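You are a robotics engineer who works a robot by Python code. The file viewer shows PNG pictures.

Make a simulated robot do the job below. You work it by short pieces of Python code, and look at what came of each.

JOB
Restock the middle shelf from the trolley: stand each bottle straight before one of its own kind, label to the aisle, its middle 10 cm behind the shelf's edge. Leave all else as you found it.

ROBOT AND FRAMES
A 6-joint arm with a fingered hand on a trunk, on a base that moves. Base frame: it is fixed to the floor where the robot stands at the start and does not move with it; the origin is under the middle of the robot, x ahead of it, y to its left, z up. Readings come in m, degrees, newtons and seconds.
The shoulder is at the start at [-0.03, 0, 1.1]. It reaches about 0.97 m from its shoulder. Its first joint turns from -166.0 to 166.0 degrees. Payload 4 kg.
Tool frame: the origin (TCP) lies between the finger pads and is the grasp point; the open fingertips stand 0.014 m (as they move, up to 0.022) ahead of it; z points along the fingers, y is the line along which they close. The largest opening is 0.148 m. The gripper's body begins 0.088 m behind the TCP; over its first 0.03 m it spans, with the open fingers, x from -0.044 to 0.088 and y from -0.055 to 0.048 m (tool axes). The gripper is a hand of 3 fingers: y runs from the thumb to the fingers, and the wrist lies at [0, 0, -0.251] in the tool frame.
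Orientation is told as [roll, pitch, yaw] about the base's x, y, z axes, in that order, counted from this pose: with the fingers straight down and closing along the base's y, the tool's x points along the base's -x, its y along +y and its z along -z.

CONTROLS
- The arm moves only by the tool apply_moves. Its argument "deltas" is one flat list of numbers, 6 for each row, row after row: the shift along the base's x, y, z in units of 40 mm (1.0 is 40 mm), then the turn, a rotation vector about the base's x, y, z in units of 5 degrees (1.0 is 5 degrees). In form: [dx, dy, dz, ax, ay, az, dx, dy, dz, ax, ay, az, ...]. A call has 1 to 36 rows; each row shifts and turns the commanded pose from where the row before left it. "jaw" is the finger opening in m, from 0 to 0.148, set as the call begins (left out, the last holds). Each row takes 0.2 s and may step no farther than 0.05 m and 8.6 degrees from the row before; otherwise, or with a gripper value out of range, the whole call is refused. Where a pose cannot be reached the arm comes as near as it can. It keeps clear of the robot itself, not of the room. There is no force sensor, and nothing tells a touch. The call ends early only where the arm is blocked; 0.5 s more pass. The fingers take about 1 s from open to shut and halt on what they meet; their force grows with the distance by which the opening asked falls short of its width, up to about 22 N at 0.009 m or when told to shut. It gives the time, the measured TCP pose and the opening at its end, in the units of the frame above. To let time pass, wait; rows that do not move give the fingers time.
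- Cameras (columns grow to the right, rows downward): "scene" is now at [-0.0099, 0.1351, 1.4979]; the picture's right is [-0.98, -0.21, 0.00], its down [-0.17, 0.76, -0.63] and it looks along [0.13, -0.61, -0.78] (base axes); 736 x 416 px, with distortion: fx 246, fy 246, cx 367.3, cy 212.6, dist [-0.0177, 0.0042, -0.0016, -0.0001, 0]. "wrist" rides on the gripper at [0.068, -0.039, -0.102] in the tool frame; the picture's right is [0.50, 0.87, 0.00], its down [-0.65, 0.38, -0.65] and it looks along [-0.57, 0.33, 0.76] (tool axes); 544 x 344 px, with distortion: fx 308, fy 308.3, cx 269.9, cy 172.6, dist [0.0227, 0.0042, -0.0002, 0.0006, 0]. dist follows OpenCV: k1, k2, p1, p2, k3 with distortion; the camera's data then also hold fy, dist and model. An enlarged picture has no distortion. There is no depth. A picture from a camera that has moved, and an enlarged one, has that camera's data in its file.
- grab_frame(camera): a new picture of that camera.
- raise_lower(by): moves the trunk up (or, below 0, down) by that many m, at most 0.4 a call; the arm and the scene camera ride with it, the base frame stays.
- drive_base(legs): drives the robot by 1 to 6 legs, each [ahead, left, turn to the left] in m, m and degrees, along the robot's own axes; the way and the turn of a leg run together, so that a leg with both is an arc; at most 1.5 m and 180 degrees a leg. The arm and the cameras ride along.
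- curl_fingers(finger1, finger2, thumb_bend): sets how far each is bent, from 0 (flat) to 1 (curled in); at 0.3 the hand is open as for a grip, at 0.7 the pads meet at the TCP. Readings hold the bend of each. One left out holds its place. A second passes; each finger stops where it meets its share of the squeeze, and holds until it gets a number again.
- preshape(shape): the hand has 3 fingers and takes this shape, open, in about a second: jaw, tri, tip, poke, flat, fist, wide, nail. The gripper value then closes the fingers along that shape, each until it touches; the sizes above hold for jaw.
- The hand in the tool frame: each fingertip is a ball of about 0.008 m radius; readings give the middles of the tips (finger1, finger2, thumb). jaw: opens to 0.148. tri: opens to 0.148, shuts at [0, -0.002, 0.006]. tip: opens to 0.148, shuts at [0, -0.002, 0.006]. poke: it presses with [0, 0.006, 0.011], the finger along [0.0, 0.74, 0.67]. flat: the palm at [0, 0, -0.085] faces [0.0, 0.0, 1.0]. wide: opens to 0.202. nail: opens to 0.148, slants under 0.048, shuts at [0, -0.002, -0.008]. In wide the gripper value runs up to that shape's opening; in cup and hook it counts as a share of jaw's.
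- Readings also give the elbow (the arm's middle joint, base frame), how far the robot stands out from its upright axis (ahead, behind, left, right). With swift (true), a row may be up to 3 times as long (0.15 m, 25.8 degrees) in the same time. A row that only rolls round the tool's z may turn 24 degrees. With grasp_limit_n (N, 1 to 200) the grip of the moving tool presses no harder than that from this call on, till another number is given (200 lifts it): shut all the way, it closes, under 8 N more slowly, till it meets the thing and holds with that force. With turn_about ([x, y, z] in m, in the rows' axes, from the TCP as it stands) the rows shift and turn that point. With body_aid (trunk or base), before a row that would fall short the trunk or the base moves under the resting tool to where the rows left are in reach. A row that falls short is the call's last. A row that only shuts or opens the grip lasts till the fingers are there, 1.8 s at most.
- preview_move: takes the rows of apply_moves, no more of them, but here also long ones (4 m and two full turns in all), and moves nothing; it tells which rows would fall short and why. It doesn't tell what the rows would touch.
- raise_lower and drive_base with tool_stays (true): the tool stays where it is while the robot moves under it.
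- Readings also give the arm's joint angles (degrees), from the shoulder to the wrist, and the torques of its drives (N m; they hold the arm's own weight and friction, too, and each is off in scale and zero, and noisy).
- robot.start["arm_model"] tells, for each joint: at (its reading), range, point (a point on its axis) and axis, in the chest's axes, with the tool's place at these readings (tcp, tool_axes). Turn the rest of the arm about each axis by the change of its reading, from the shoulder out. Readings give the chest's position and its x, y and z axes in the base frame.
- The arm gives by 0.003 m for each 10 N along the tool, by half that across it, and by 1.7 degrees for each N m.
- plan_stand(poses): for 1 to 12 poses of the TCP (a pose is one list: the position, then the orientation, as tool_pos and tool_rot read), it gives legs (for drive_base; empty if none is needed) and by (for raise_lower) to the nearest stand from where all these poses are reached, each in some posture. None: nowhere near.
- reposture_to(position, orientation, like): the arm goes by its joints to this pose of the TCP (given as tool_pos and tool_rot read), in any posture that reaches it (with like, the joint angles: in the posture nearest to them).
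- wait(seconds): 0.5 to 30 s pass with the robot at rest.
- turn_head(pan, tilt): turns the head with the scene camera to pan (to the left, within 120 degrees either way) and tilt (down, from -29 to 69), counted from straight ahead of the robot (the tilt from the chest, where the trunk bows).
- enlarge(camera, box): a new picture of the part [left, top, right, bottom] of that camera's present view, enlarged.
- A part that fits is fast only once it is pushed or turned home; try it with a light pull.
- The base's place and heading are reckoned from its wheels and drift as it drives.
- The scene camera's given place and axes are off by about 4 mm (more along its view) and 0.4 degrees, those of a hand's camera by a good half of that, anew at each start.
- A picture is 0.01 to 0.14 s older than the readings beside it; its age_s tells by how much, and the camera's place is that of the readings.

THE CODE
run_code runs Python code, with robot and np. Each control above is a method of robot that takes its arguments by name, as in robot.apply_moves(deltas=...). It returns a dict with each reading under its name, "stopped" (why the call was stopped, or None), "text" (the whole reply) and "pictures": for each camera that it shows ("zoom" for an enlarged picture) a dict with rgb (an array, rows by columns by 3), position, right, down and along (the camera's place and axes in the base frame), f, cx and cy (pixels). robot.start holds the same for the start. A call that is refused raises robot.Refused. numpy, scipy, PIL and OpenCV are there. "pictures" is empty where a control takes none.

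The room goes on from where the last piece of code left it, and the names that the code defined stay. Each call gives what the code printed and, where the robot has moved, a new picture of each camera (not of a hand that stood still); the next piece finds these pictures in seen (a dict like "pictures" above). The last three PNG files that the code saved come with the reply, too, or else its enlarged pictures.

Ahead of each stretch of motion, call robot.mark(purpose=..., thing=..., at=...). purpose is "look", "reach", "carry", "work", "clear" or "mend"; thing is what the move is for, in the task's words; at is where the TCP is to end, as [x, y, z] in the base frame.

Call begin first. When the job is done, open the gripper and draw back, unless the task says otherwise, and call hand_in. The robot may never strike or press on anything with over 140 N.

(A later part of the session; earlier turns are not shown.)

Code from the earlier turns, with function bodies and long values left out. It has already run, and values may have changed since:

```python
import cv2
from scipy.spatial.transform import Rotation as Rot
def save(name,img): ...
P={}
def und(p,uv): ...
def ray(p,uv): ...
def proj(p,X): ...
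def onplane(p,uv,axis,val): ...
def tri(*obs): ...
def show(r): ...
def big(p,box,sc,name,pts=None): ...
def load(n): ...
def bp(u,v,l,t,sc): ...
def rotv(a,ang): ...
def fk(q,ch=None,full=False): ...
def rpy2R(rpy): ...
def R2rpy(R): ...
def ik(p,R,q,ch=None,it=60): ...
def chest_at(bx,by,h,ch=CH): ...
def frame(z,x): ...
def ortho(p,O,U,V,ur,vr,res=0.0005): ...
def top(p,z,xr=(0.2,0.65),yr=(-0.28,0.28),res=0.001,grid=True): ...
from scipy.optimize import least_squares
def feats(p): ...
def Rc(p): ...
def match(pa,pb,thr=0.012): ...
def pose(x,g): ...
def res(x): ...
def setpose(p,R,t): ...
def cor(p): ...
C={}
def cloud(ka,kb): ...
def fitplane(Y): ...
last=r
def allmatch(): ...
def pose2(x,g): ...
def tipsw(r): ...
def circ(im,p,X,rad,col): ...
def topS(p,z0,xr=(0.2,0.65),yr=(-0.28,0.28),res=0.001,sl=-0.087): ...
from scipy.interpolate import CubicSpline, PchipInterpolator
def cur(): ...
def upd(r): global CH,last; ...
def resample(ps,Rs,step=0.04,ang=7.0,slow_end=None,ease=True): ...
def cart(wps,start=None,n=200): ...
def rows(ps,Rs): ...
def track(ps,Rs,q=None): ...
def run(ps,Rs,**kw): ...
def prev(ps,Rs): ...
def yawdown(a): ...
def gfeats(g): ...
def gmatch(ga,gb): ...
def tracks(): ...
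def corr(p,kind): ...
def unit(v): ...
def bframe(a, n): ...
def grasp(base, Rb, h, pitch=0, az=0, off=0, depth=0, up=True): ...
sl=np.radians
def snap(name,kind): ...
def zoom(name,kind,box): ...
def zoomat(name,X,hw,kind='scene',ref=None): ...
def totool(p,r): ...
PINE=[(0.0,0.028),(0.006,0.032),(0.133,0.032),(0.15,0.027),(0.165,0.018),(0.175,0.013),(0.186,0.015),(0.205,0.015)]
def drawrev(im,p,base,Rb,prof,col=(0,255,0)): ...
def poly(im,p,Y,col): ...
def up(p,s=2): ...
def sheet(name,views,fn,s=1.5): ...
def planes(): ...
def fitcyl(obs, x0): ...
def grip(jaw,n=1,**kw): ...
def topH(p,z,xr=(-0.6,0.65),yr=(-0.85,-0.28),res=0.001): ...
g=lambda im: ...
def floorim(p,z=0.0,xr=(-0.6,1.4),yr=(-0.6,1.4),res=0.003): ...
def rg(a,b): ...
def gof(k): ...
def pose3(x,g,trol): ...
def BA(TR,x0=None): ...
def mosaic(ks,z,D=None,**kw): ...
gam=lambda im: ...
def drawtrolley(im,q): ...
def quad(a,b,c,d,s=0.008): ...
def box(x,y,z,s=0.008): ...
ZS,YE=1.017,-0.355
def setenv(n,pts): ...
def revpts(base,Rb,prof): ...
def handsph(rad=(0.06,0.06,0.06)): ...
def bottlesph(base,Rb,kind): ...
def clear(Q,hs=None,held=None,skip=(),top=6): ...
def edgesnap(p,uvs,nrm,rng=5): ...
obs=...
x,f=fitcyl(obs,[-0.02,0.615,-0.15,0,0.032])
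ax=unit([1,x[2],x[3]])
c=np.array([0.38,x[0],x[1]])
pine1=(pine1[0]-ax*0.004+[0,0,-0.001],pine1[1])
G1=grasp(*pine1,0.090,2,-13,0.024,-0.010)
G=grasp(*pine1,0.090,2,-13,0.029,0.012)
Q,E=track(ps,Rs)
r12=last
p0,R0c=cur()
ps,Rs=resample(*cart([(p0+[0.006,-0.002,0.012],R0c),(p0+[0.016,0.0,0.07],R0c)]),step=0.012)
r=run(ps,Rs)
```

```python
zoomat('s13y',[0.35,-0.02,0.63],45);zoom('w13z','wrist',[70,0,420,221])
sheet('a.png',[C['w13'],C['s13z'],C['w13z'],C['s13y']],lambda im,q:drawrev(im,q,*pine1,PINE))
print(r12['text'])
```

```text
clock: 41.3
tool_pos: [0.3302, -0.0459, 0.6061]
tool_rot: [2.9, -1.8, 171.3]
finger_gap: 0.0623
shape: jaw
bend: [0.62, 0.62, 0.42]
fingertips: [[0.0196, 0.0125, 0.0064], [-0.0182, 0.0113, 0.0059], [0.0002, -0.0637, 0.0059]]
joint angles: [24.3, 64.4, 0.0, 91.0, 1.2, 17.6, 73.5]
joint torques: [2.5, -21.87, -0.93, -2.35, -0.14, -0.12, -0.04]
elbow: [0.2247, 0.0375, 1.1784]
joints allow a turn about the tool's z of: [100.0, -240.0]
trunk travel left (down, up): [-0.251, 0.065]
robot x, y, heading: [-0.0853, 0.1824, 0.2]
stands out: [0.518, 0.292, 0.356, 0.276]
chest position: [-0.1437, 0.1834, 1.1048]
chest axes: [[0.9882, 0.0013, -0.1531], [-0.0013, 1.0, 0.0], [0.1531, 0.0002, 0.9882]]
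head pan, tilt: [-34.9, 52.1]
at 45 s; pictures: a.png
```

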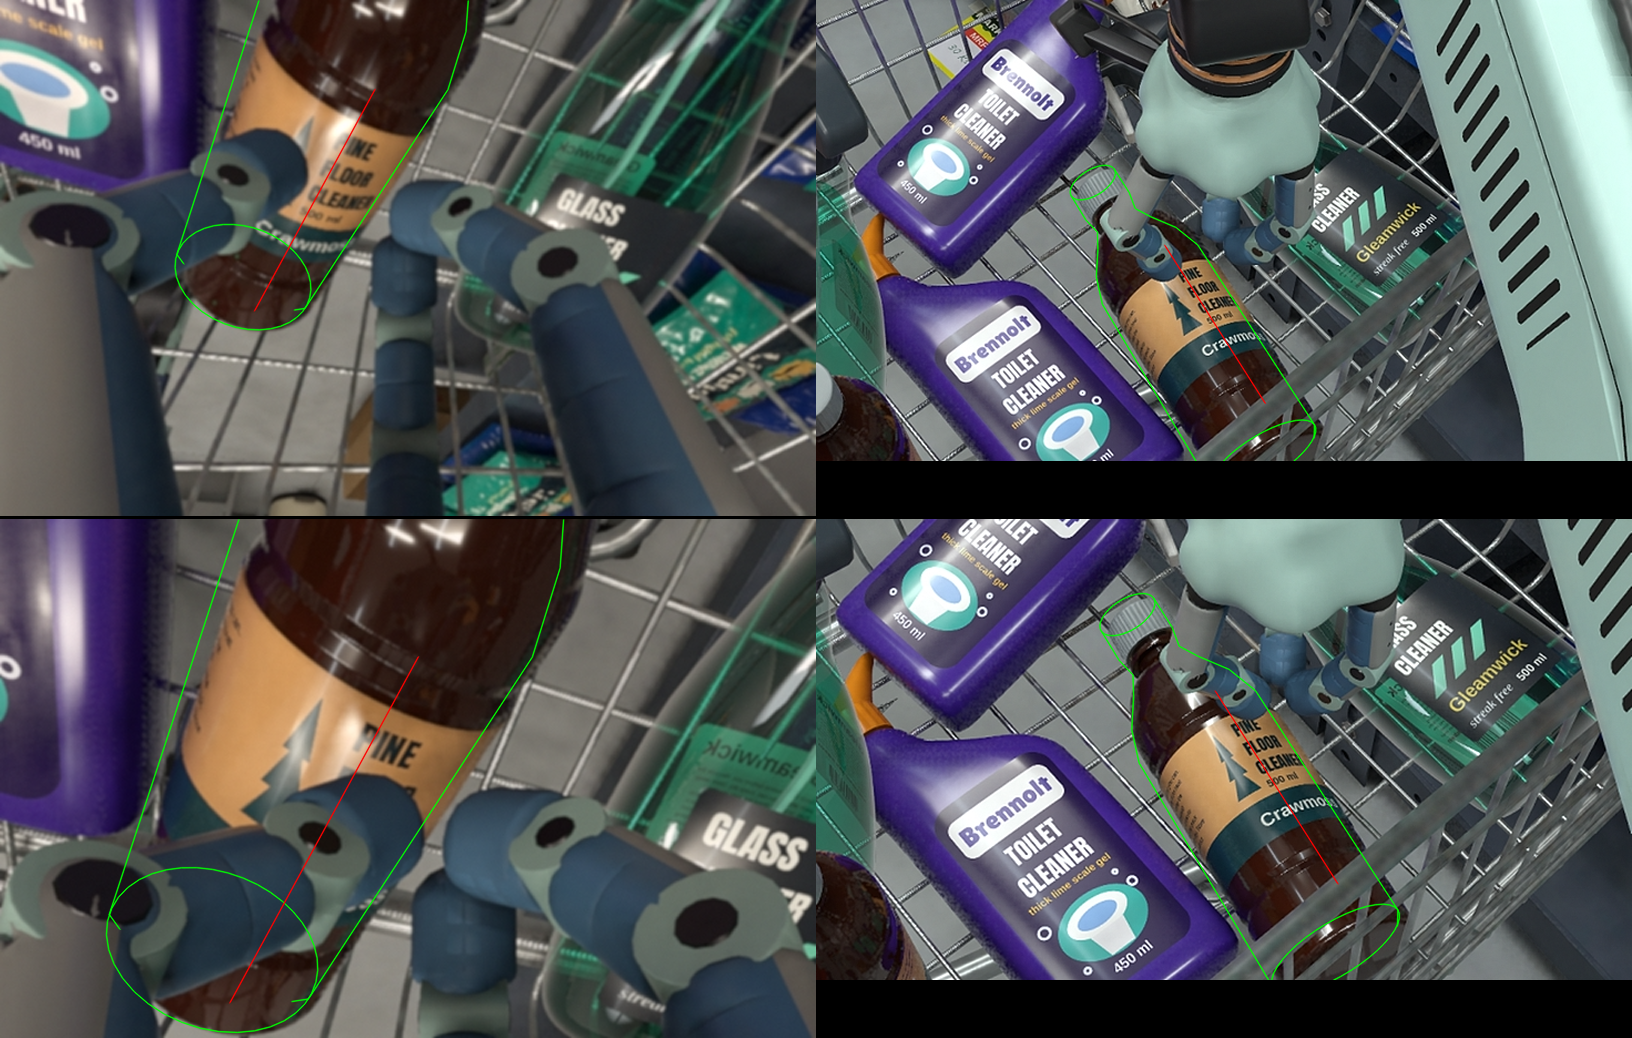

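```python
obs=[(C['w13z'],(u/1.5,(v-519)/1.5)) for u,v in [(235,590),(182,750),(165,830),(505,708),(430,825),(345,955)]]+\
    [(C['s13y'],((u-816)/1.1087,(v-519)/1.1087)) for u,v in [(1158,775),(1186,830),(1205,862),(1312,730),(1335,790),(1360,845)]]
x,f=fitcyl(obs[:6]+obs[6:9]+obs[10:],[-0.02,0.615,-0.15,0,0.032]);print(x,f)
ax=unit([1,x[2],x[3]]);c=np.array([0.38,x[0],x[1]])
pine1=(c+ax*(0.245-0.38)/ax[0],bframe(ax,(0,np.sin(sl(-18)),np.cos(sl(-18)))))
G=grasp(*pine1,0.086,2,-20,0.0165,0.011);print(G)
sheet('a.png',[C['w13'],C['s13z'],C['w13z'],C['s13y']],lambda im,q:drawrev(im,q,*pine1,PINE))
```

```text
[-0.026  0.615 -0.143  0.003  0.031] [ 0.628  0.577 -1.656 -0.762 -0.619 -0.823 -1.469  0.826  1.08   3.296 -1.077  0.293]
(array([ 0.328, -0.036,  0.605]), array([[ 0.989, -0.141, -0.037],
       [-0.143, -0.989, -0.033],
       [-0.032,  0.038, -0.999]]))
at 45 s; pictures: a.png
```

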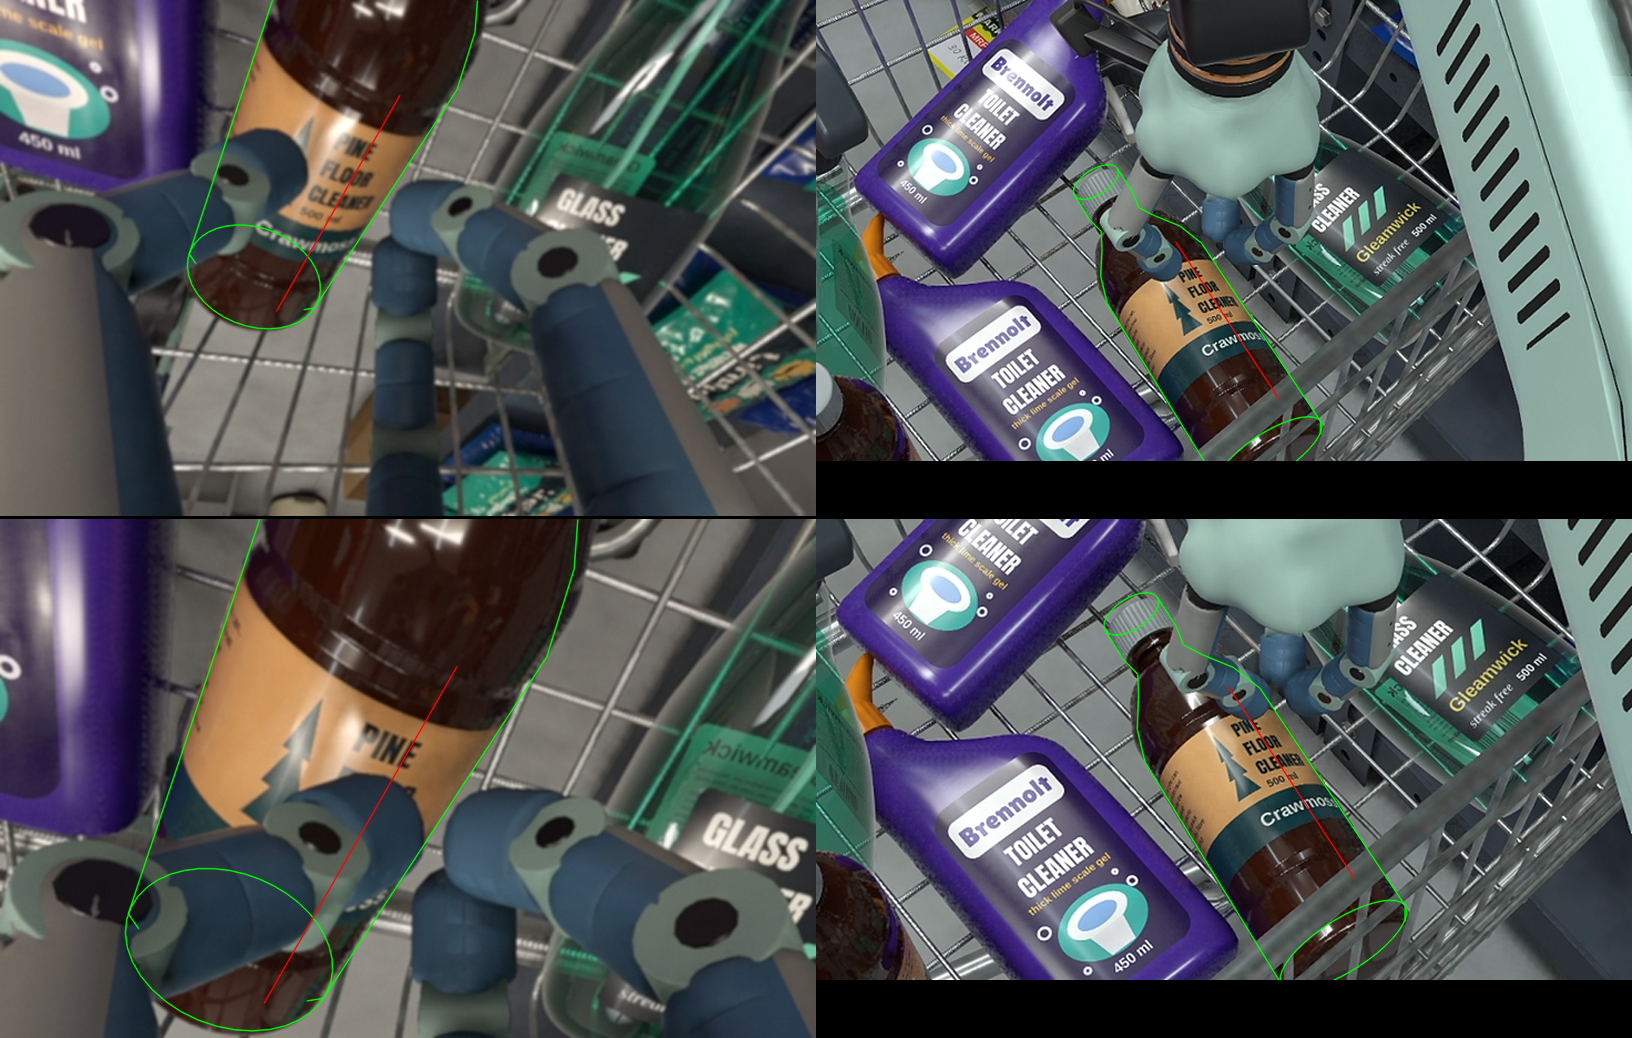

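```python
pine1=(pine1[0],bframe(ax,(0,np.sin(sl(-16)),np.cos(sl(-16)))))
G=grasp(*pine1,0.086,2,-19,0.0165,0.0105)
robot.mark(purpose='mend',thing='pine floor cleaner bottle',at=[float(v) for v in G[0]])
ps,Rs=resample(*cart([(G[0]-G[1][:,2]*0.064,G[1]),(G[0]-G[1][:,2]*0.04,G[1]),G]),step=0.009,ang=3)
print(len(ps));r=run(ps,Rs,jaw=0.101);print(r['clock'],r['fingertips'],r['bend'],r['joint torques'])
snap('w14','wrist')
r=grip(0.0);print(r['clock'],r['fingertips'],r['bend'],r['finger_gap'],r['joint torques'])
for i in range(4):
    f0=np.array(r['fingertips']);r=upd(robot.wait(seconds=0.5));print(r['clock'],r['fingertips'],r['bend'],r['finger_gap'],r['joint torques'])
    if abs(np.array(r['fingertips'])-f0).max()<0.0003: break
snap('w15','wrist');zoomat('s15z',cur()[0],45)
sheet('a.png',[C['w14'],C['w15'],C['s15z']],lambda im,q:drawrev(im,q,*pine1,PINE))
```

```text
12
err [-0.254  1.809  0.197] [ 0.089 -0.448  0.031]
47.5 [[0.0497, 0.029, 0.0061], [-0.0513, 0.0292, 0.0058], [0.0001, -0.0589, 0.0061]] [0.43, 0.43, 0.43] [2.04, -22.23, -0.78, -1.72, -0.15, -0.17, 0.01]
49.7 [[0.03, 0.0188, 0.0056], [-0.0314, 0.0183, 0.0056], [-0.0006, -0.0572, 0.005]] [0.56, 0.55, 0.44] 0.0739 [1.72, -21.69, -0.97, -1.85, -0.08, -0.08, 0.03]
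50.2 [[0.0241, 0.0149, 0.0063], [-0.0256, 0.0161, 0.0061], [-0.0002, -0.0575, 0.0059]] [0.59, 0.58, 0.44] 0.0681 [2.09, -22.14, -1.06, -2.08, -0.06, -0.08, 0.03]
50.7 [[0.0208, 0.0131, 0.0069], [-0.0214, 0.0147, 0.0069], [0.0001, -0.0597, 0.0053]] [0.61, 0.6, 0.44] 0.0628 [1.74, -22.22, -0.95, -2.27, -0.03, -0.02, 0.01]
51.2 [[0.0172, 0.0117, 0.0079], [-0.0174, 0.012, 0.0085], [-0.0005, -0.0597, 0.0059]] [0.63, 0.62, 0.43] 0.0567 [1.4, -22.43, -0.89, -2.24, -0.05, 0.01, 0.01]
51.9 [[0.0125, 0.0097, 0.0096], [-0.0139, 0.0104, 0.0082], [-0.0005, -0.0624, 0.0064]] [0.65, 0.65, 0.43] 0.0498 [1.51, -22.5, -0.95, -2.01, -0.01, -0.03, 0.07]
at 52 s; pictures: scene, wrist, a.png
```

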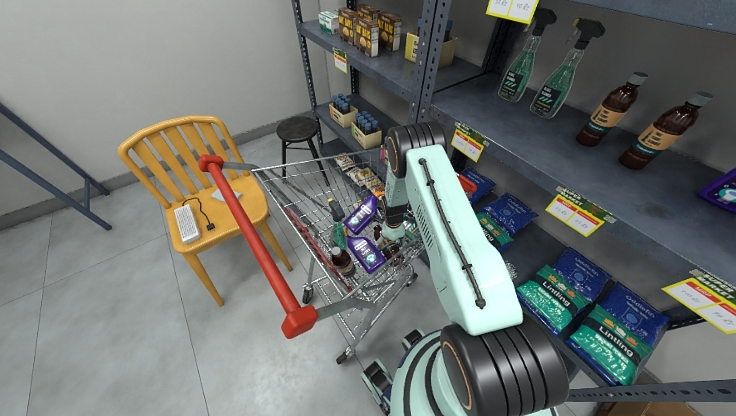

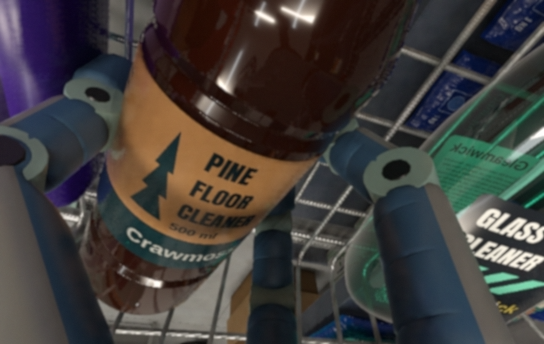

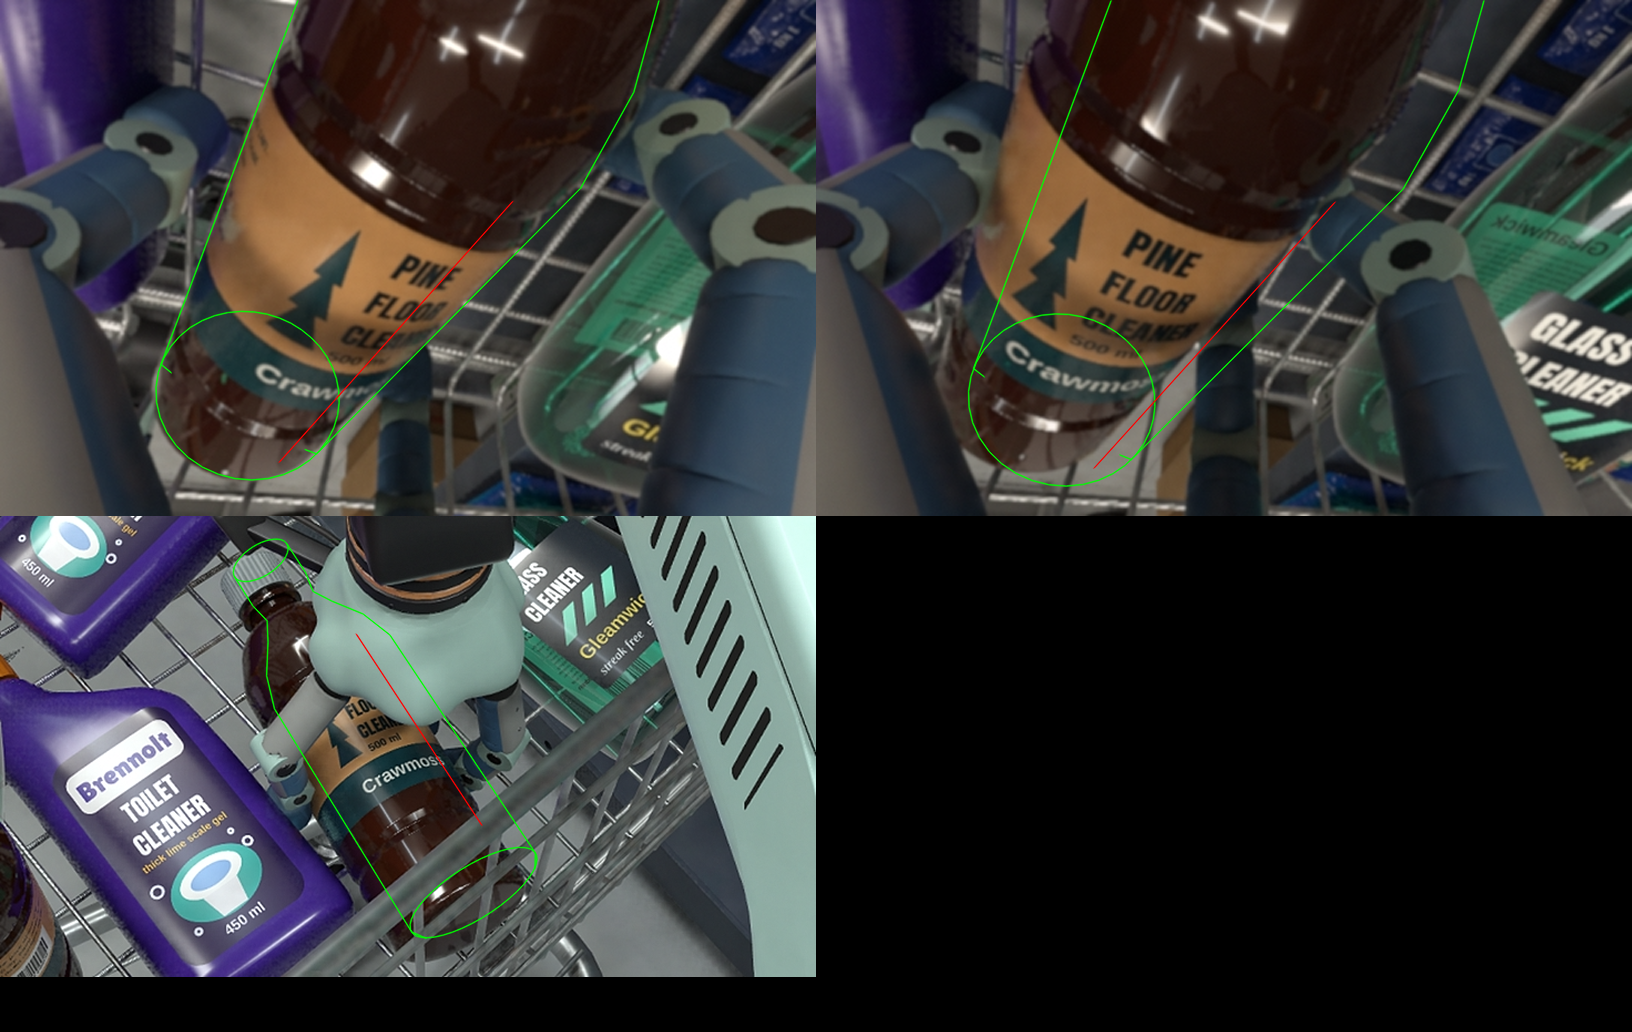

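```python
def settle(n=8,dt=0.5):
    r=last
    for i in range(n):
        f0=np.array(r['fingertips']);r=upd(robot.wait(seconds=dt));print(r['clock'],r['fingertips'],r['bend'],r['finger_gap'])
        if abs(np.array(r['fingertips'])-f0).max()<0.0004: break
    return r
r=settle();show(r)
snap('w16','wrist');zoomat('s16z',cur()[0],45)
```

```text
52.4 [[0.0062, 0.0092, 0.0071], [-0.0073, 0.009, 0.0065], [-0.0002, -0.0613, 0.0061]] [0.68, 0.68, 0.43] 0.0483
52.9 [[0.0049, 0.0083, 0.0059], [-0.0063, 0.0092, 0.0061], [0.0005, -0.0592, 0.0052]] [0.69, 0.69, 0.45] 0.0482
53.4 [[0.0049, 0.0083, 0.0059], [-0.0063, 0.0092, 0.0061], [0.0005, -0.0592, 0.0052]] [0.69, 0.69, 0.45] 0.0482
stopped None
clock 53.4
tool_pos [0.3282, -0.0338, 0.6053]
tool_rot [3.2, -1.4, 171.8]
finger_gap 0.0482
bend [0.69, 0.69, 0.45]
joint angles [23.2, 64.0, 0.0, 93.0, -0.1, 15.4, 75.4]
joint torques [2.29, -24.14, -0.99, -2.56, -0.06, -0.05, -0.03]
elbow [0.2286, 0.0455, 1.1762]
robot x, y, heading [-0.0853, 0.1824, 0.2]
trunk travel left (down, up) [-0.251, 0.065]
chest position [-0.1434, 0.1833, 1.1048]
head pan, tilt [-34.9, 52.1]
at 53 s; pictures: scene, wrist, 118_zoom.png
```

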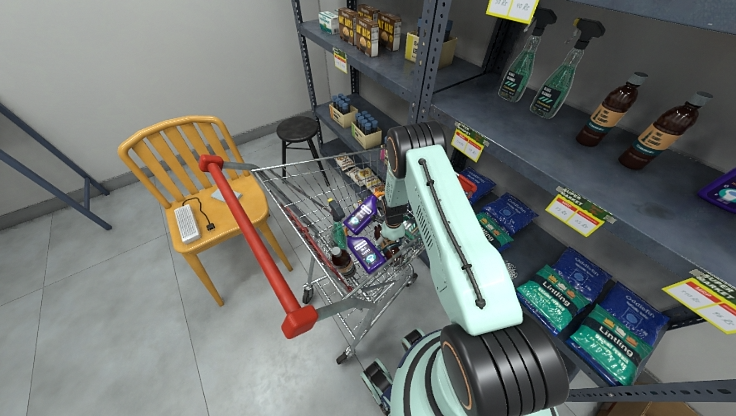

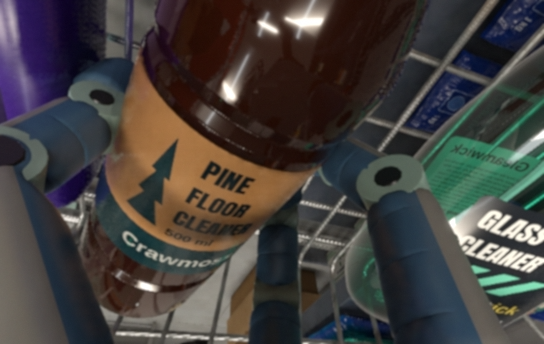

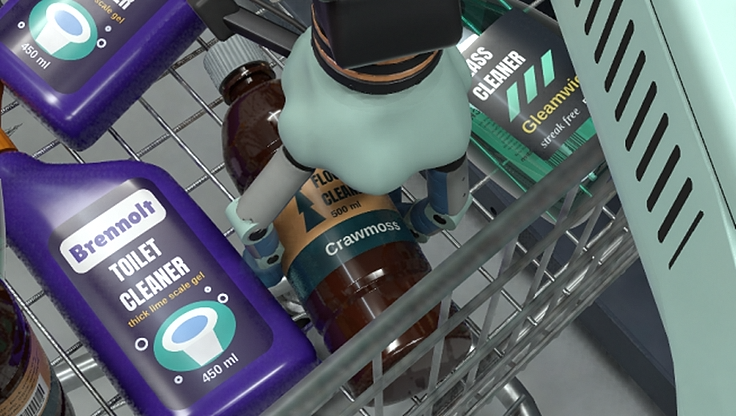

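```python
p0,R0c=cur()
robot.mark(purpose='carry',thing='pine floor cleaner bottle',at=[-0.033,-0.455,1.1])
ps,Rs=resample(*cart([(p0+[0.005,-0.002,0.012],R0c),(p0+[0.016,-0.002,0.06],R0c)]),step=0.011)
r=run(ps,Rs);show(r);print(r['fingertips'])
snap('w17','wrist');zoomat('s17z',cur()[0],50)
save('a.png',np.hstack([P['w16']['rgb'],P['w17']['rgb']]))
```

```text
err [ 1.8 -1.8  2.5] [ 0.043  0.297 -0.   ]
stopped None
clock 55.2
tool_pos [0.346, -0.0376, 0.6678]
tool_rot [3.2, -1.7, 171.8]
finger_gap 0.0482
bend [0.69, 0.69, 0.45]
joint angles [23.1, 56.4, 0.0, 94.8, -0.3, 21.5, 75.7]
joint torques [2.91, -23.79, -0.76, -3.64, -0.04, 0.07, -0.06]
elbow [0.2169, 0.055, 1.2263]
robot x, y, heading [-0.0853, 0.1824, 0.2]
trunk travel left (down, up) [-0.251, 0.065]
chest position [-0.1434, 0.1833, 1.1048]
head pan, tilt [-34.9, 52.1]
[[0.0049, 0.0083, 0.0059], [-0.0063, 0.0092, 0.0061], [0.0005, -0.0592, 0.0052]]
at 55 s; pictures: scene, wrist, a.png
```

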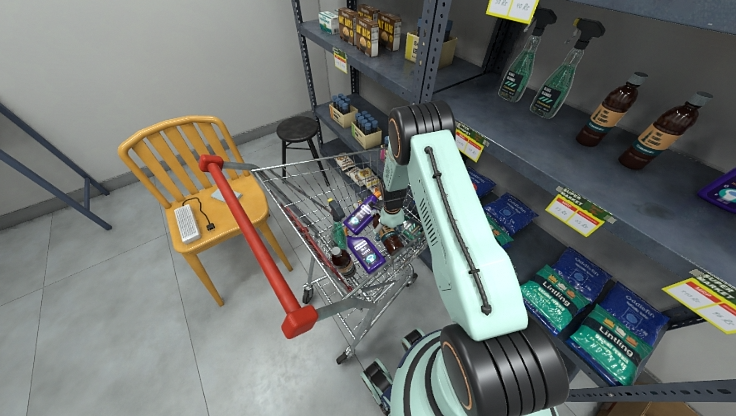

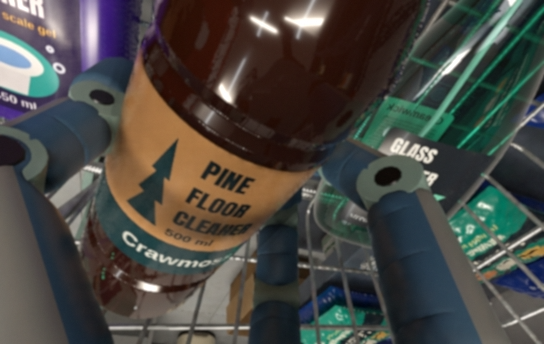

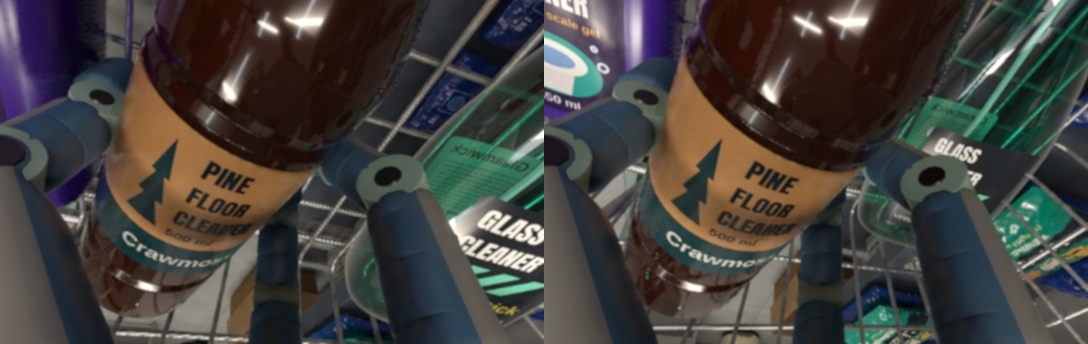

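```python
q=up(C['w17'],2.5);a=gam(q['rgb']);save('a.png',a)
zoomat('s17y',cur()[0]+[0,0.02,0],42);save('b.png',gam(cv2.resize(P['s17y']['rgb'],None,fx=2,fy=2,interpolation=cv2.INTER_CUBIC)))
```

```text
at 55 s; pictures: a.png, b.png
```

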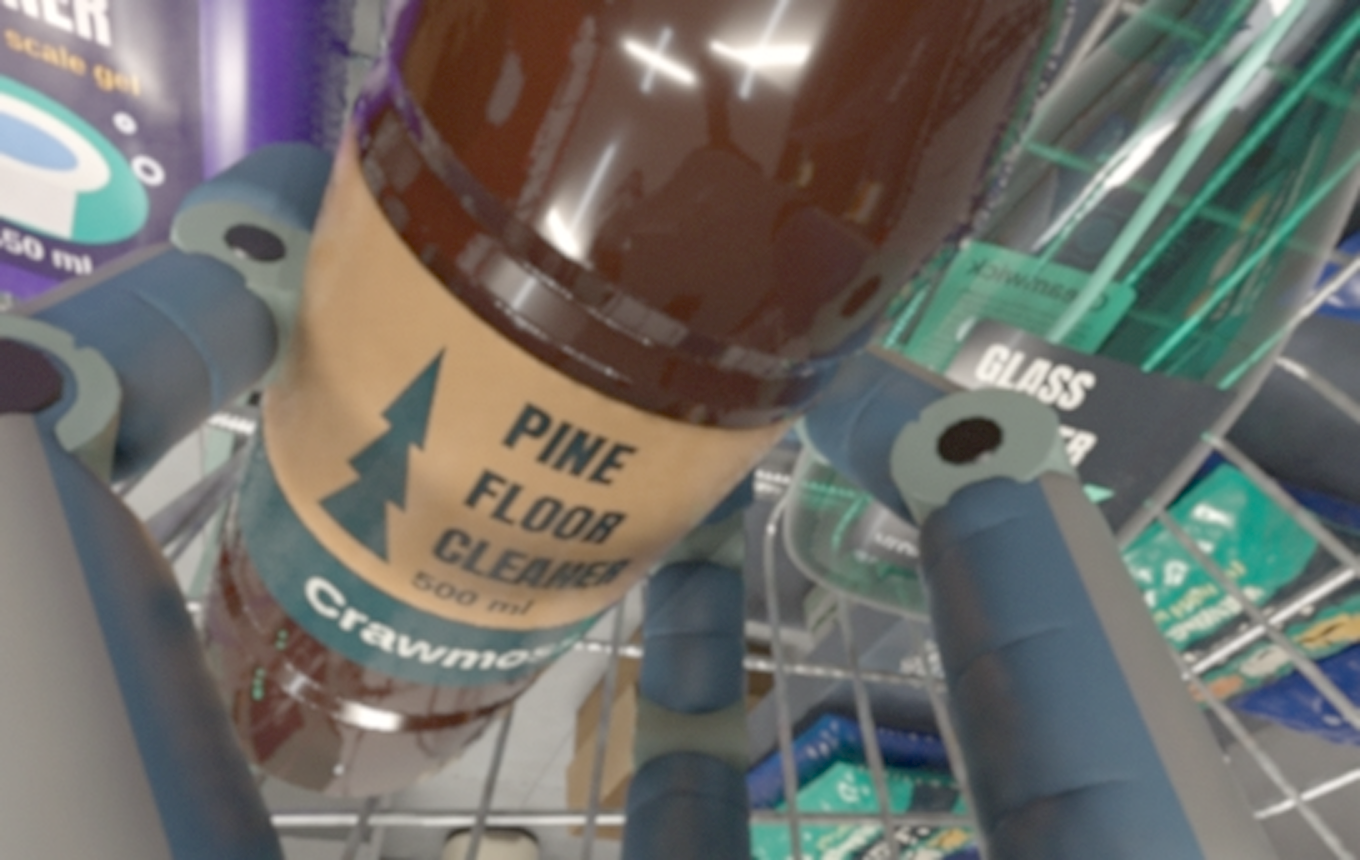

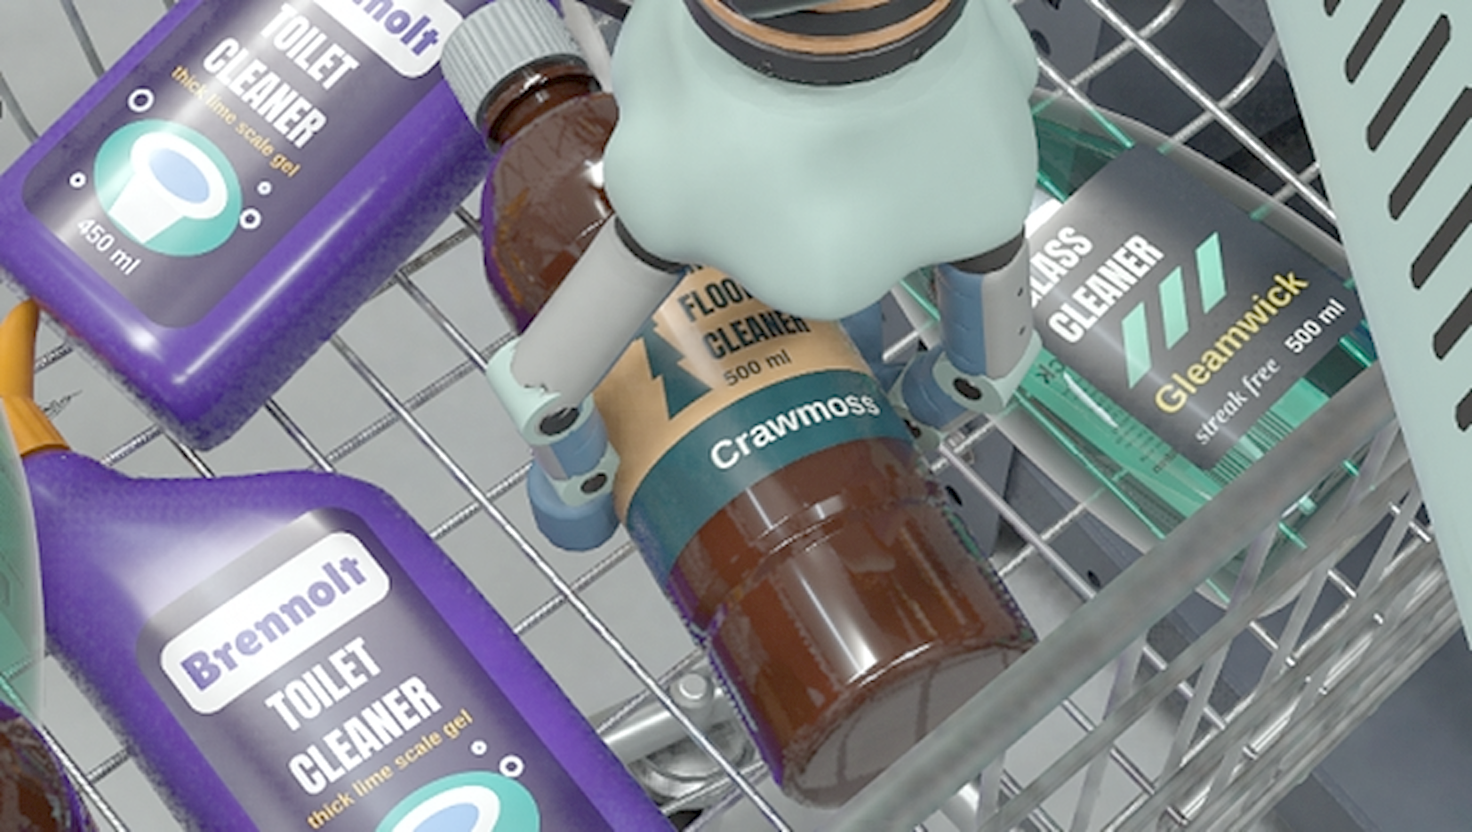

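```python
def hitcyl(p,uv,base,Rb,rad):
    O,d=ray(p,uv);o=Rb.T@(O-base);d=Rb.T@d
    A=d[0]**2+d[1]**2;B=o[0]*d[0]+o[1]*d[1];Cc=o[0]**2+o[1]**2-rad**2
    t=(-B-np.sqrt(max(B*B-A*Cc,0)))/A;return o+t*d
def fitpine(base,Rb,sil,rings,words=(),H=None,free=False):
    H=H or dict(top=0.125,bt=0.075,bb=0.058,base=0.002);keys=list(H)
    def un(x):
        return np.array(base)+x[:3],Rb@Rot.from_rotvec(x[3:6]).as_matrix(),0.0315+x[6],{k:H[k]+x[7+i] for i,k in enumerate(keys)}
    def f(x):
        b,R,rad,Hh=un(x);o=[]
        for p,uv in sil:
            O,d=ray(p,uv);n=unit(np.cross(R[:,2],d));o.append((abs((O-b)@n)-rad)*1e3)
        for k,p,uv in rings:
            O,d=ray(p,uv);th=np.linspace(0,2*np.pi,361);rr=rad-(0.002 if k=='base' else 0)
            Y=b+np.c_[rr*np.cos(th),rr*np.sin(th),np.full(361,Hh[k])]@R.T-O
            e=Y-np.outer(Y@d,d);i=np.argmin(np.linalg.norm(e,axis=1)+(0 if k=='base' else 1)*(((Y+O-b)@R[:,:2]@R[:,:2].T@d)>0.004))
            tg=unit(np.cross(d,Y[(i+1)%360]-Y[i-1]));o.append(e[i]@tg*1e3)
        for p,a,b2 in words:
            u=hitcyl(p,a,b,R,rad);v=hitcyl(p,b2,b,R,rad);o.append(np.degrees(np.arctan2(u[0],u[1])+np.arctan2(v[0],v[1]))/2)
        return np.r_[o,x[:3]/0.03,x[3:6]/0.5,x[6]/0.0007,x[7:10]/(0.005 if free else 0.0005),x[10]/0.0005]
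    s=least_squares(f,np.zeros(11),x_scale=[0.001]*3+[0.02]*3+[0.001]*5,diff_step=None);b,R,rad,Hh=un(s.x)
    print('rms',np.sqrt(np.mean(s.fun[:-11]**2)),'rad',rad,Hh);return b,R
qw=up(C['w17'],2.5);qs=up(C['s17y'],2)
sil=[(qw,uv) for uv in [(355,140),(305,270),(265,400),(232,510),(795,420),(700,520),(600,618),(530,685)]]+[(qs,uv) for uv in [(625,520),(668,595),(735,700),(770,770),(840,325),(905,420),(960,525),(1020,625)]]
rings=[('top',qw,uv) for uv in [(365,180),(420,268),(500,335),(600,395),(700,427),(770,425)]]+[('bt',qw,uv) for uv in [(268,440),(300,525),(380,590),(480,622),(550,630)]]+[('bb',qw,uv) for uv in [(245,545),(290,610),(380,668),(470,685)]]\
 +[('bt',qs,uv) for uv in [(632,505),(690,425),(770,380),(850,368)]]+[('bb',qs,uv) for uv in [(672,590),(740,495),(830,448),(900,437)]]+[('base',qs,uv) for uv in [(800,760),(870,685),(950,645),(1020,645)]]+[('base',qw,uv) for uv in [(270,775),(350,797),(420,775)]]
p0,R0c=cur()
b0=p0+R0c@[-0.086,-0.023,-0.011];Rb0=bframe(R0c[:,0],-R0c[:,2])
b,Rb=fitpine(b0,Rb0,sil,rings,[(qs,(712,460),(878,405))],free=True)
INH=(R0c.T@(b-p0),R0c.T@Rb);print(INH)
sheet('a.png',[C['w17'],C['s17y']],lambda im,q:drawrev(im,q,b,Rb,PINE))
```

```text
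rms 0.5415036193453344 rad 0.03151287025484927 {'top': np.float64(0.11908757291933737), 'bt': np.float64(0.07475896873104666), 'bb': np.float64(0.055235107291357756), 'base': np.float64(0.0020875593952745164)}
(array([-0.091, -0.027, -0.006]), array([[ 0.011, -0.06 ,  0.998],
       [-0.98 ,  0.198,  0.023],
       [-0.199, -0.978, -0.057]]))
at 55 s; pictures: a.png
```

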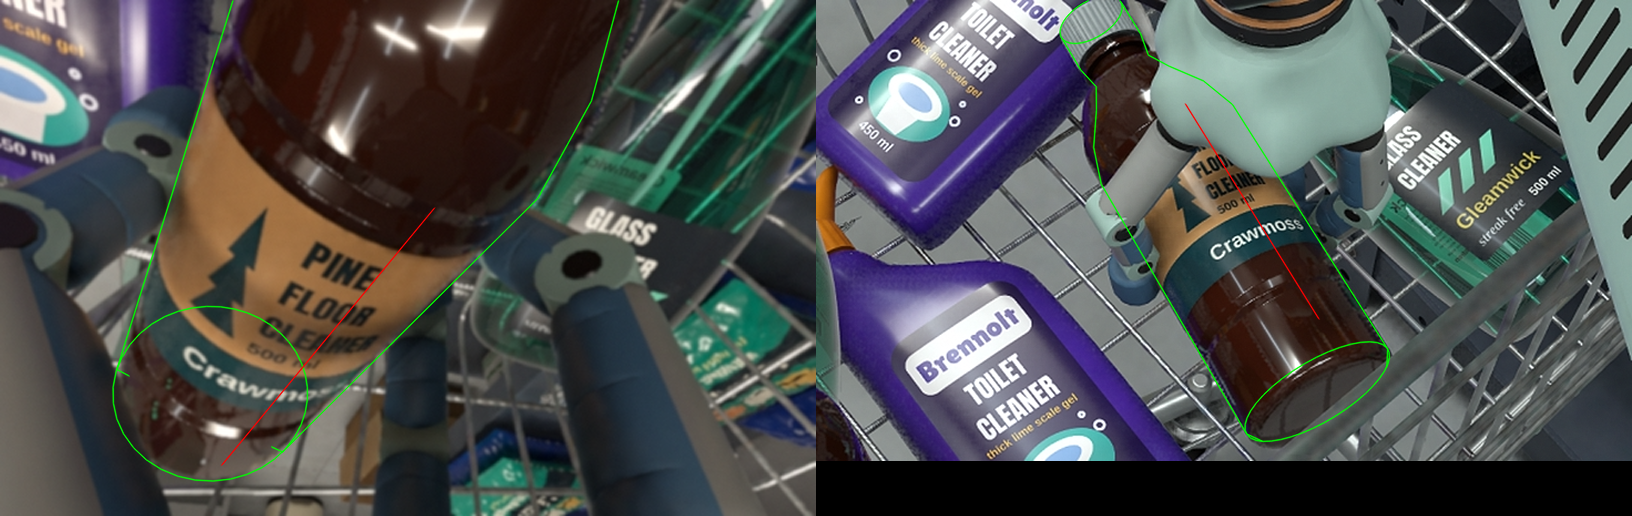

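```python
UP=bframe((0,0,1),(0,1,0))
def place(inh,base,Rb=None):
    Rb=UP if Rb is None else Rb;R=Rb@inh[1].T;return np.array(base)-R@inh[0],R
def jpath(qs,n=300,anchor=True):
    qs=np.array(qs,float);P_=[fk(q) for q in qs]
    d=[np.linalg.norm(a[0]-b[0])+0.28*Rot.from_matrix(a[1]@b[1].T).magnitude() for a,b in zip(P_,P_[1:])]
    t=np.r_[0,np.cumsum(d)];Q=PchipInterpolator(t,qs)(np.linspace(0,t[-1],n))
    F=[fk(q) for q in Q];ps=np.array([f[0] for f in F]);Rs=np.array([f[1] for f in F])
    if anchor:
        p0,R0c=cur();w=np.clip(1-np.linspace(0,4,n),0,1)
        ps=ps+w[:,None]*(p0-ps[0]);Rs=(Rot.from_rotvec(w[:,None]*Rot.from_matrix(R0c@Rs[0].T).as_rotvec())*Rot.from_matrix(Rs)).as_matrix()
    return ps,Rs,Q
def IK(pose,seed):
    q,e=ik(np.array(pose[0],float),pose[1],seed,it=200)
    if e>1e-3: print('IK short',e,q.round(0))
    return q
def report(ps,Rs,Q,held=None,hs=None,every=25,skip=()):
    clear(Q[::5],hs,held,skip)
    for q in list(Q[::every])+[Q[-1]]:
        x,R=fk(q);print(q.round(0),x,R[:,2])
qn=np.array(last['joint angles']);p0,R0c=cur()
held=bottlesph(*INH,'pine')
pre=place(INH,(0.01,-0.345,ZS+0.035))
qpre=IK(pre,[75,20,0,140,10,-70,90]);print(qpre,pre)
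q1=IK((p0+[0.005,0.005,0.16],R0c),qn)
q2=np.array([33,22,0,116,2,5,82.]);q3=np.array([52,18,0,128,8,-45,86.])
ps,Rs,Q=jpath([qn,q1,q2,q3,qpre]);report(ps,Rs,Q,held)
ps,Rs=resample(ps,Rs,step=0.04,ang=7.5);print(len(ps));print(prev(ps,Rs))
```

```text
[ 64.779  11.659   0.    138.086  42.066 -61.312  77.573] (array([-0.016, -0.351,  1.144]), array([[ 0.011, -0.98 , -0.199],
       [-0.06 ,  0.198, -0.978],
       [ 0.998,  0.023, -0.057]]))
clear: bottle-board 10@47, fing-board 14@41, bottle-near 26@0, fing-near 47@0, bottle-floor 67@0, fing-floor 70@0
[23. 56.  0. 95. -0. 22. 76.] [ 0.345 -0.038  0.667] [-0.037 -0.052 -0.998]
[ 23.  40.   0. 100.  -0.  34.  75.] [ 0.352 -0.034  0.804] [-0.051 -0.046 -0.998]
[ 25.  31.   0. 105.   0.  31.  76.] [ 0.352 -0.044  0.862] [ 0.048 -0.089 -0.995]
[ 29.  25.   0. 112.   1.  17.  80.] [ 0.359 -0.091  0.901] [ 0.25  -0.211 -0.945]
[ 34.  22.   0. 117.   2.   3.  82.] [ 0.356 -0.142  0.931] [ 0.396 -0.345 -0.851]
[ 38.  20.   0. 120.   3. -11.  84.] [ 0.346 -0.195  0.962] [ 0.49  -0.483 -0.726]
[ 43.  20.   0. 123.   4. -25.  85.] [ 0.325 -0.249  1.002] [ 0.542 -0.627 -0.559]
[ 48.  19.   0. 126.   6. -37.  86.] [ 0.291 -0.293  1.044] [ 0.537 -0.749 -0.39 ]
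[ 52.  18.   0. 128.   8. -45.  86.] [ 0.248 -0.322  1.076] [ 0.484 -0.833 -0.267]
[ 56.  17.   0. 131.  13. -51.  85.] [ 0.195 -0.343  1.101] [ 0.384 -0.906 -0.178]
[ 59.  15.   0. 133.  21. -56.  83.] [ 0.13  -0.358  1.124] [ 0.223 -0.97  -0.099]
[ 62.  13.   0. 136.  31. -60.  81.] [ 0.056 -0.362  1.14 ] [ 0.016 -0.998 -0.053]
[ 65.  12.   0. 138.  42. -61.  78.] [-0.016 -0.351  1.144] [-0.199 -0.978 -0.057]
26
every row is in reach
fingertips at the last pose, as now bent (base frame): [[-0.028, -0.355, 1.147], [-0.028, -0.355, 1.136], [0.039, -0.367, 1.14]]
at 55 s; pictures: scene, wrist
```

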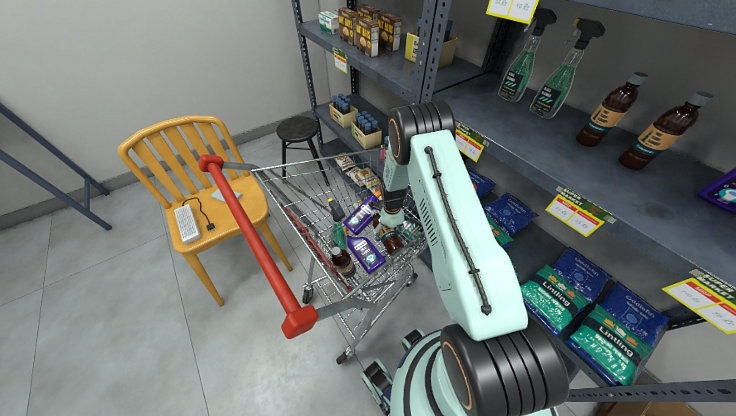

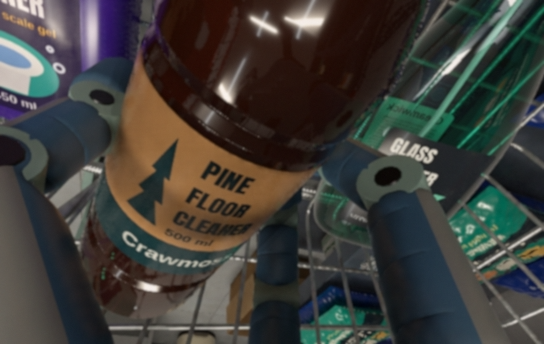

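```python
pre=place(INH,(0.0,-0.35,ZS+0.04));qpre=IK(pre,[75,20,0,140,10,-70,90])
q2=np.array([28,14,0,113,2,8,80.]);q3=np.array([45,8,0,127,8,-42,84.])
ps,Rs,Q=jpath([qn,q1,q2,q3,qpre]);report(ps,Rs,Q,held,every=40)
ps,Rs=resample(ps,Rs,step=0.04,ang=7.5);print(len(ps));t=prev(ps,Rs);print(t)
if t.startswith('every row'):
    r=run(ps,Rs);show(r);print(r['fingertips'],Q[-1])
    snap('w18','wrist');snap('s18','scene')
```

```text
clear: bottle-near 26@0, bottle-board 43@59, fing-near 47@0, bottle-floor 67@0, bottle-upper 69@44, fing-floor 70@0
[23. 56.  0. 95. -0. 22. 76.] [ 0.345 -0.038  0.667] [-0.037 -0.052 -0.998]
[ 24.  31.   0. 103.   0.  34.  75.] [ 0.358 -0.036  0.862] [ 0.024 -0.076 -0.997]
[ 26.  18.   0. 110.   1.  19.  78.] [ 0.402 -0.073  0.975] [ 0.369 -0.238 -0.898]
[ 30.  12.   0. 116.   3.  -2.  81.] [ 0.413 -0.127  1.046] [ 0.598 -0.41  -0.688]
[ 39.   9.   0. 123.   5. -29.  83.] [ 0.376 -0.213  1.131] [ 0.689 -0.641 -0.337]
[ 47.   8.   0. 128.   9. -45.  84.] [ 0.293 -0.279  1.172] [ 0.58  -0.805 -0.124]
[ 55.   8.   0. 133.  19. -54.  83.] [ 0.182 -0.329  1.18 ] [ 0.343 -0.939 -0.032]
[ 63.  10.   0. 137.  32. -59.  80.] [ 0.044 -0.356  1.167] [-0.011 -1.    -0.02 ]
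[ 67.  11.   0. 138.  40. -60.  78.] [-0.026 -0.356  1.149] [-0.199 -0.978 -0.057]
28
every row is in reach
fingertips at the last pose, as now bent (base frame): [[-0.038, -0.36, 1.152], [-0.038, -0.36, 1.141], [0.029, -0.372, 1.145]]
err [-1.794 -1.078 -0.983] [0.01  0.38  0.348]
stopped None
clock 61.1
tool_pos [-0.028, -0.3573, 1.1476]
tool_rot [27.7, 86.4, 106.6]
finger_gap 0.048
bend [0.7, 0.69, 0.45]
joint angles [67.4, 11.2, 0.0, 138.1, 39.0, -60.2, 78.2]
joint torques [2.69, -13.68, -1.1, -6.41, -0.27, -2.14, 0.06]
elbow [-0.0155, 0.0805, 1.4515]
robot x, y, heading [-0.0853, 0.1824, 0.2]
trunk travel left (down, up) [-0.251, 0.065]
chest position [-0.1435, 0.1831, 1.1048]
head pan, tilt [-34.9, 52.1]
[[0.0041, 0.0089, 0.0052], [-0.0063, 0.0092, 0.0061], [0.0005, -0.0592, 0.0052]] [ 66.885  11.168   0.    137.904  40.048 -60.101  77.993]
at 61 s; pictures: scene, wrist
```

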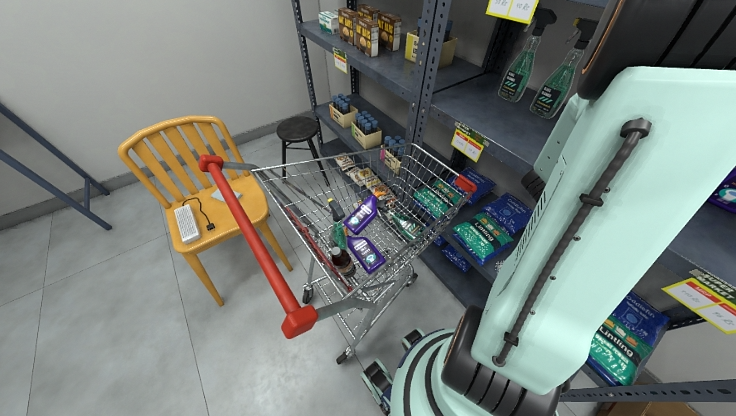

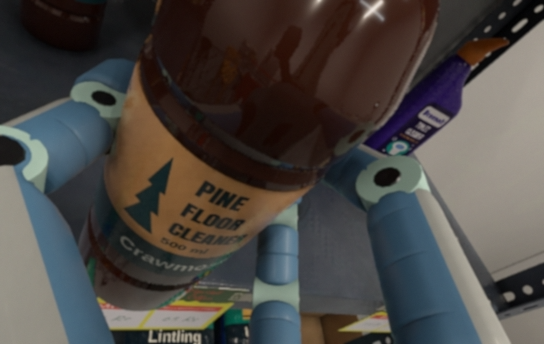

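```python
zoom('w18a','wrist',[80,230,260,344]);zoom('w18b','wrist',[270,230,450,344]);zoom('w18c','wrist',[0,0,160,101]);zoom('w18d','wrist',[350,20,544,170])
g2=lambda k,s=1.5:gam(cv2.resize(P[k]['rgb'],None,fx=s,fy=s,interpolation=cv2.INTER_CUBIC))
save('a.png',np.vstack([np.hstack([g2('w18a'),g2('w18b')]),np.hstack([g2('w18c'),g2('w18d')])]))
save('b.png',g2('w18',2.5))
zoomat('s18t',[0.42,0.02,0.63],62);zoom('s18c','scene',[640,250,736,345]);save('c.png',np.hstack([g2('s18t',1.2),g2('s18c',1.2)]))
```

```text
at 61 s; pictures: a.png, b.png, c.png
```

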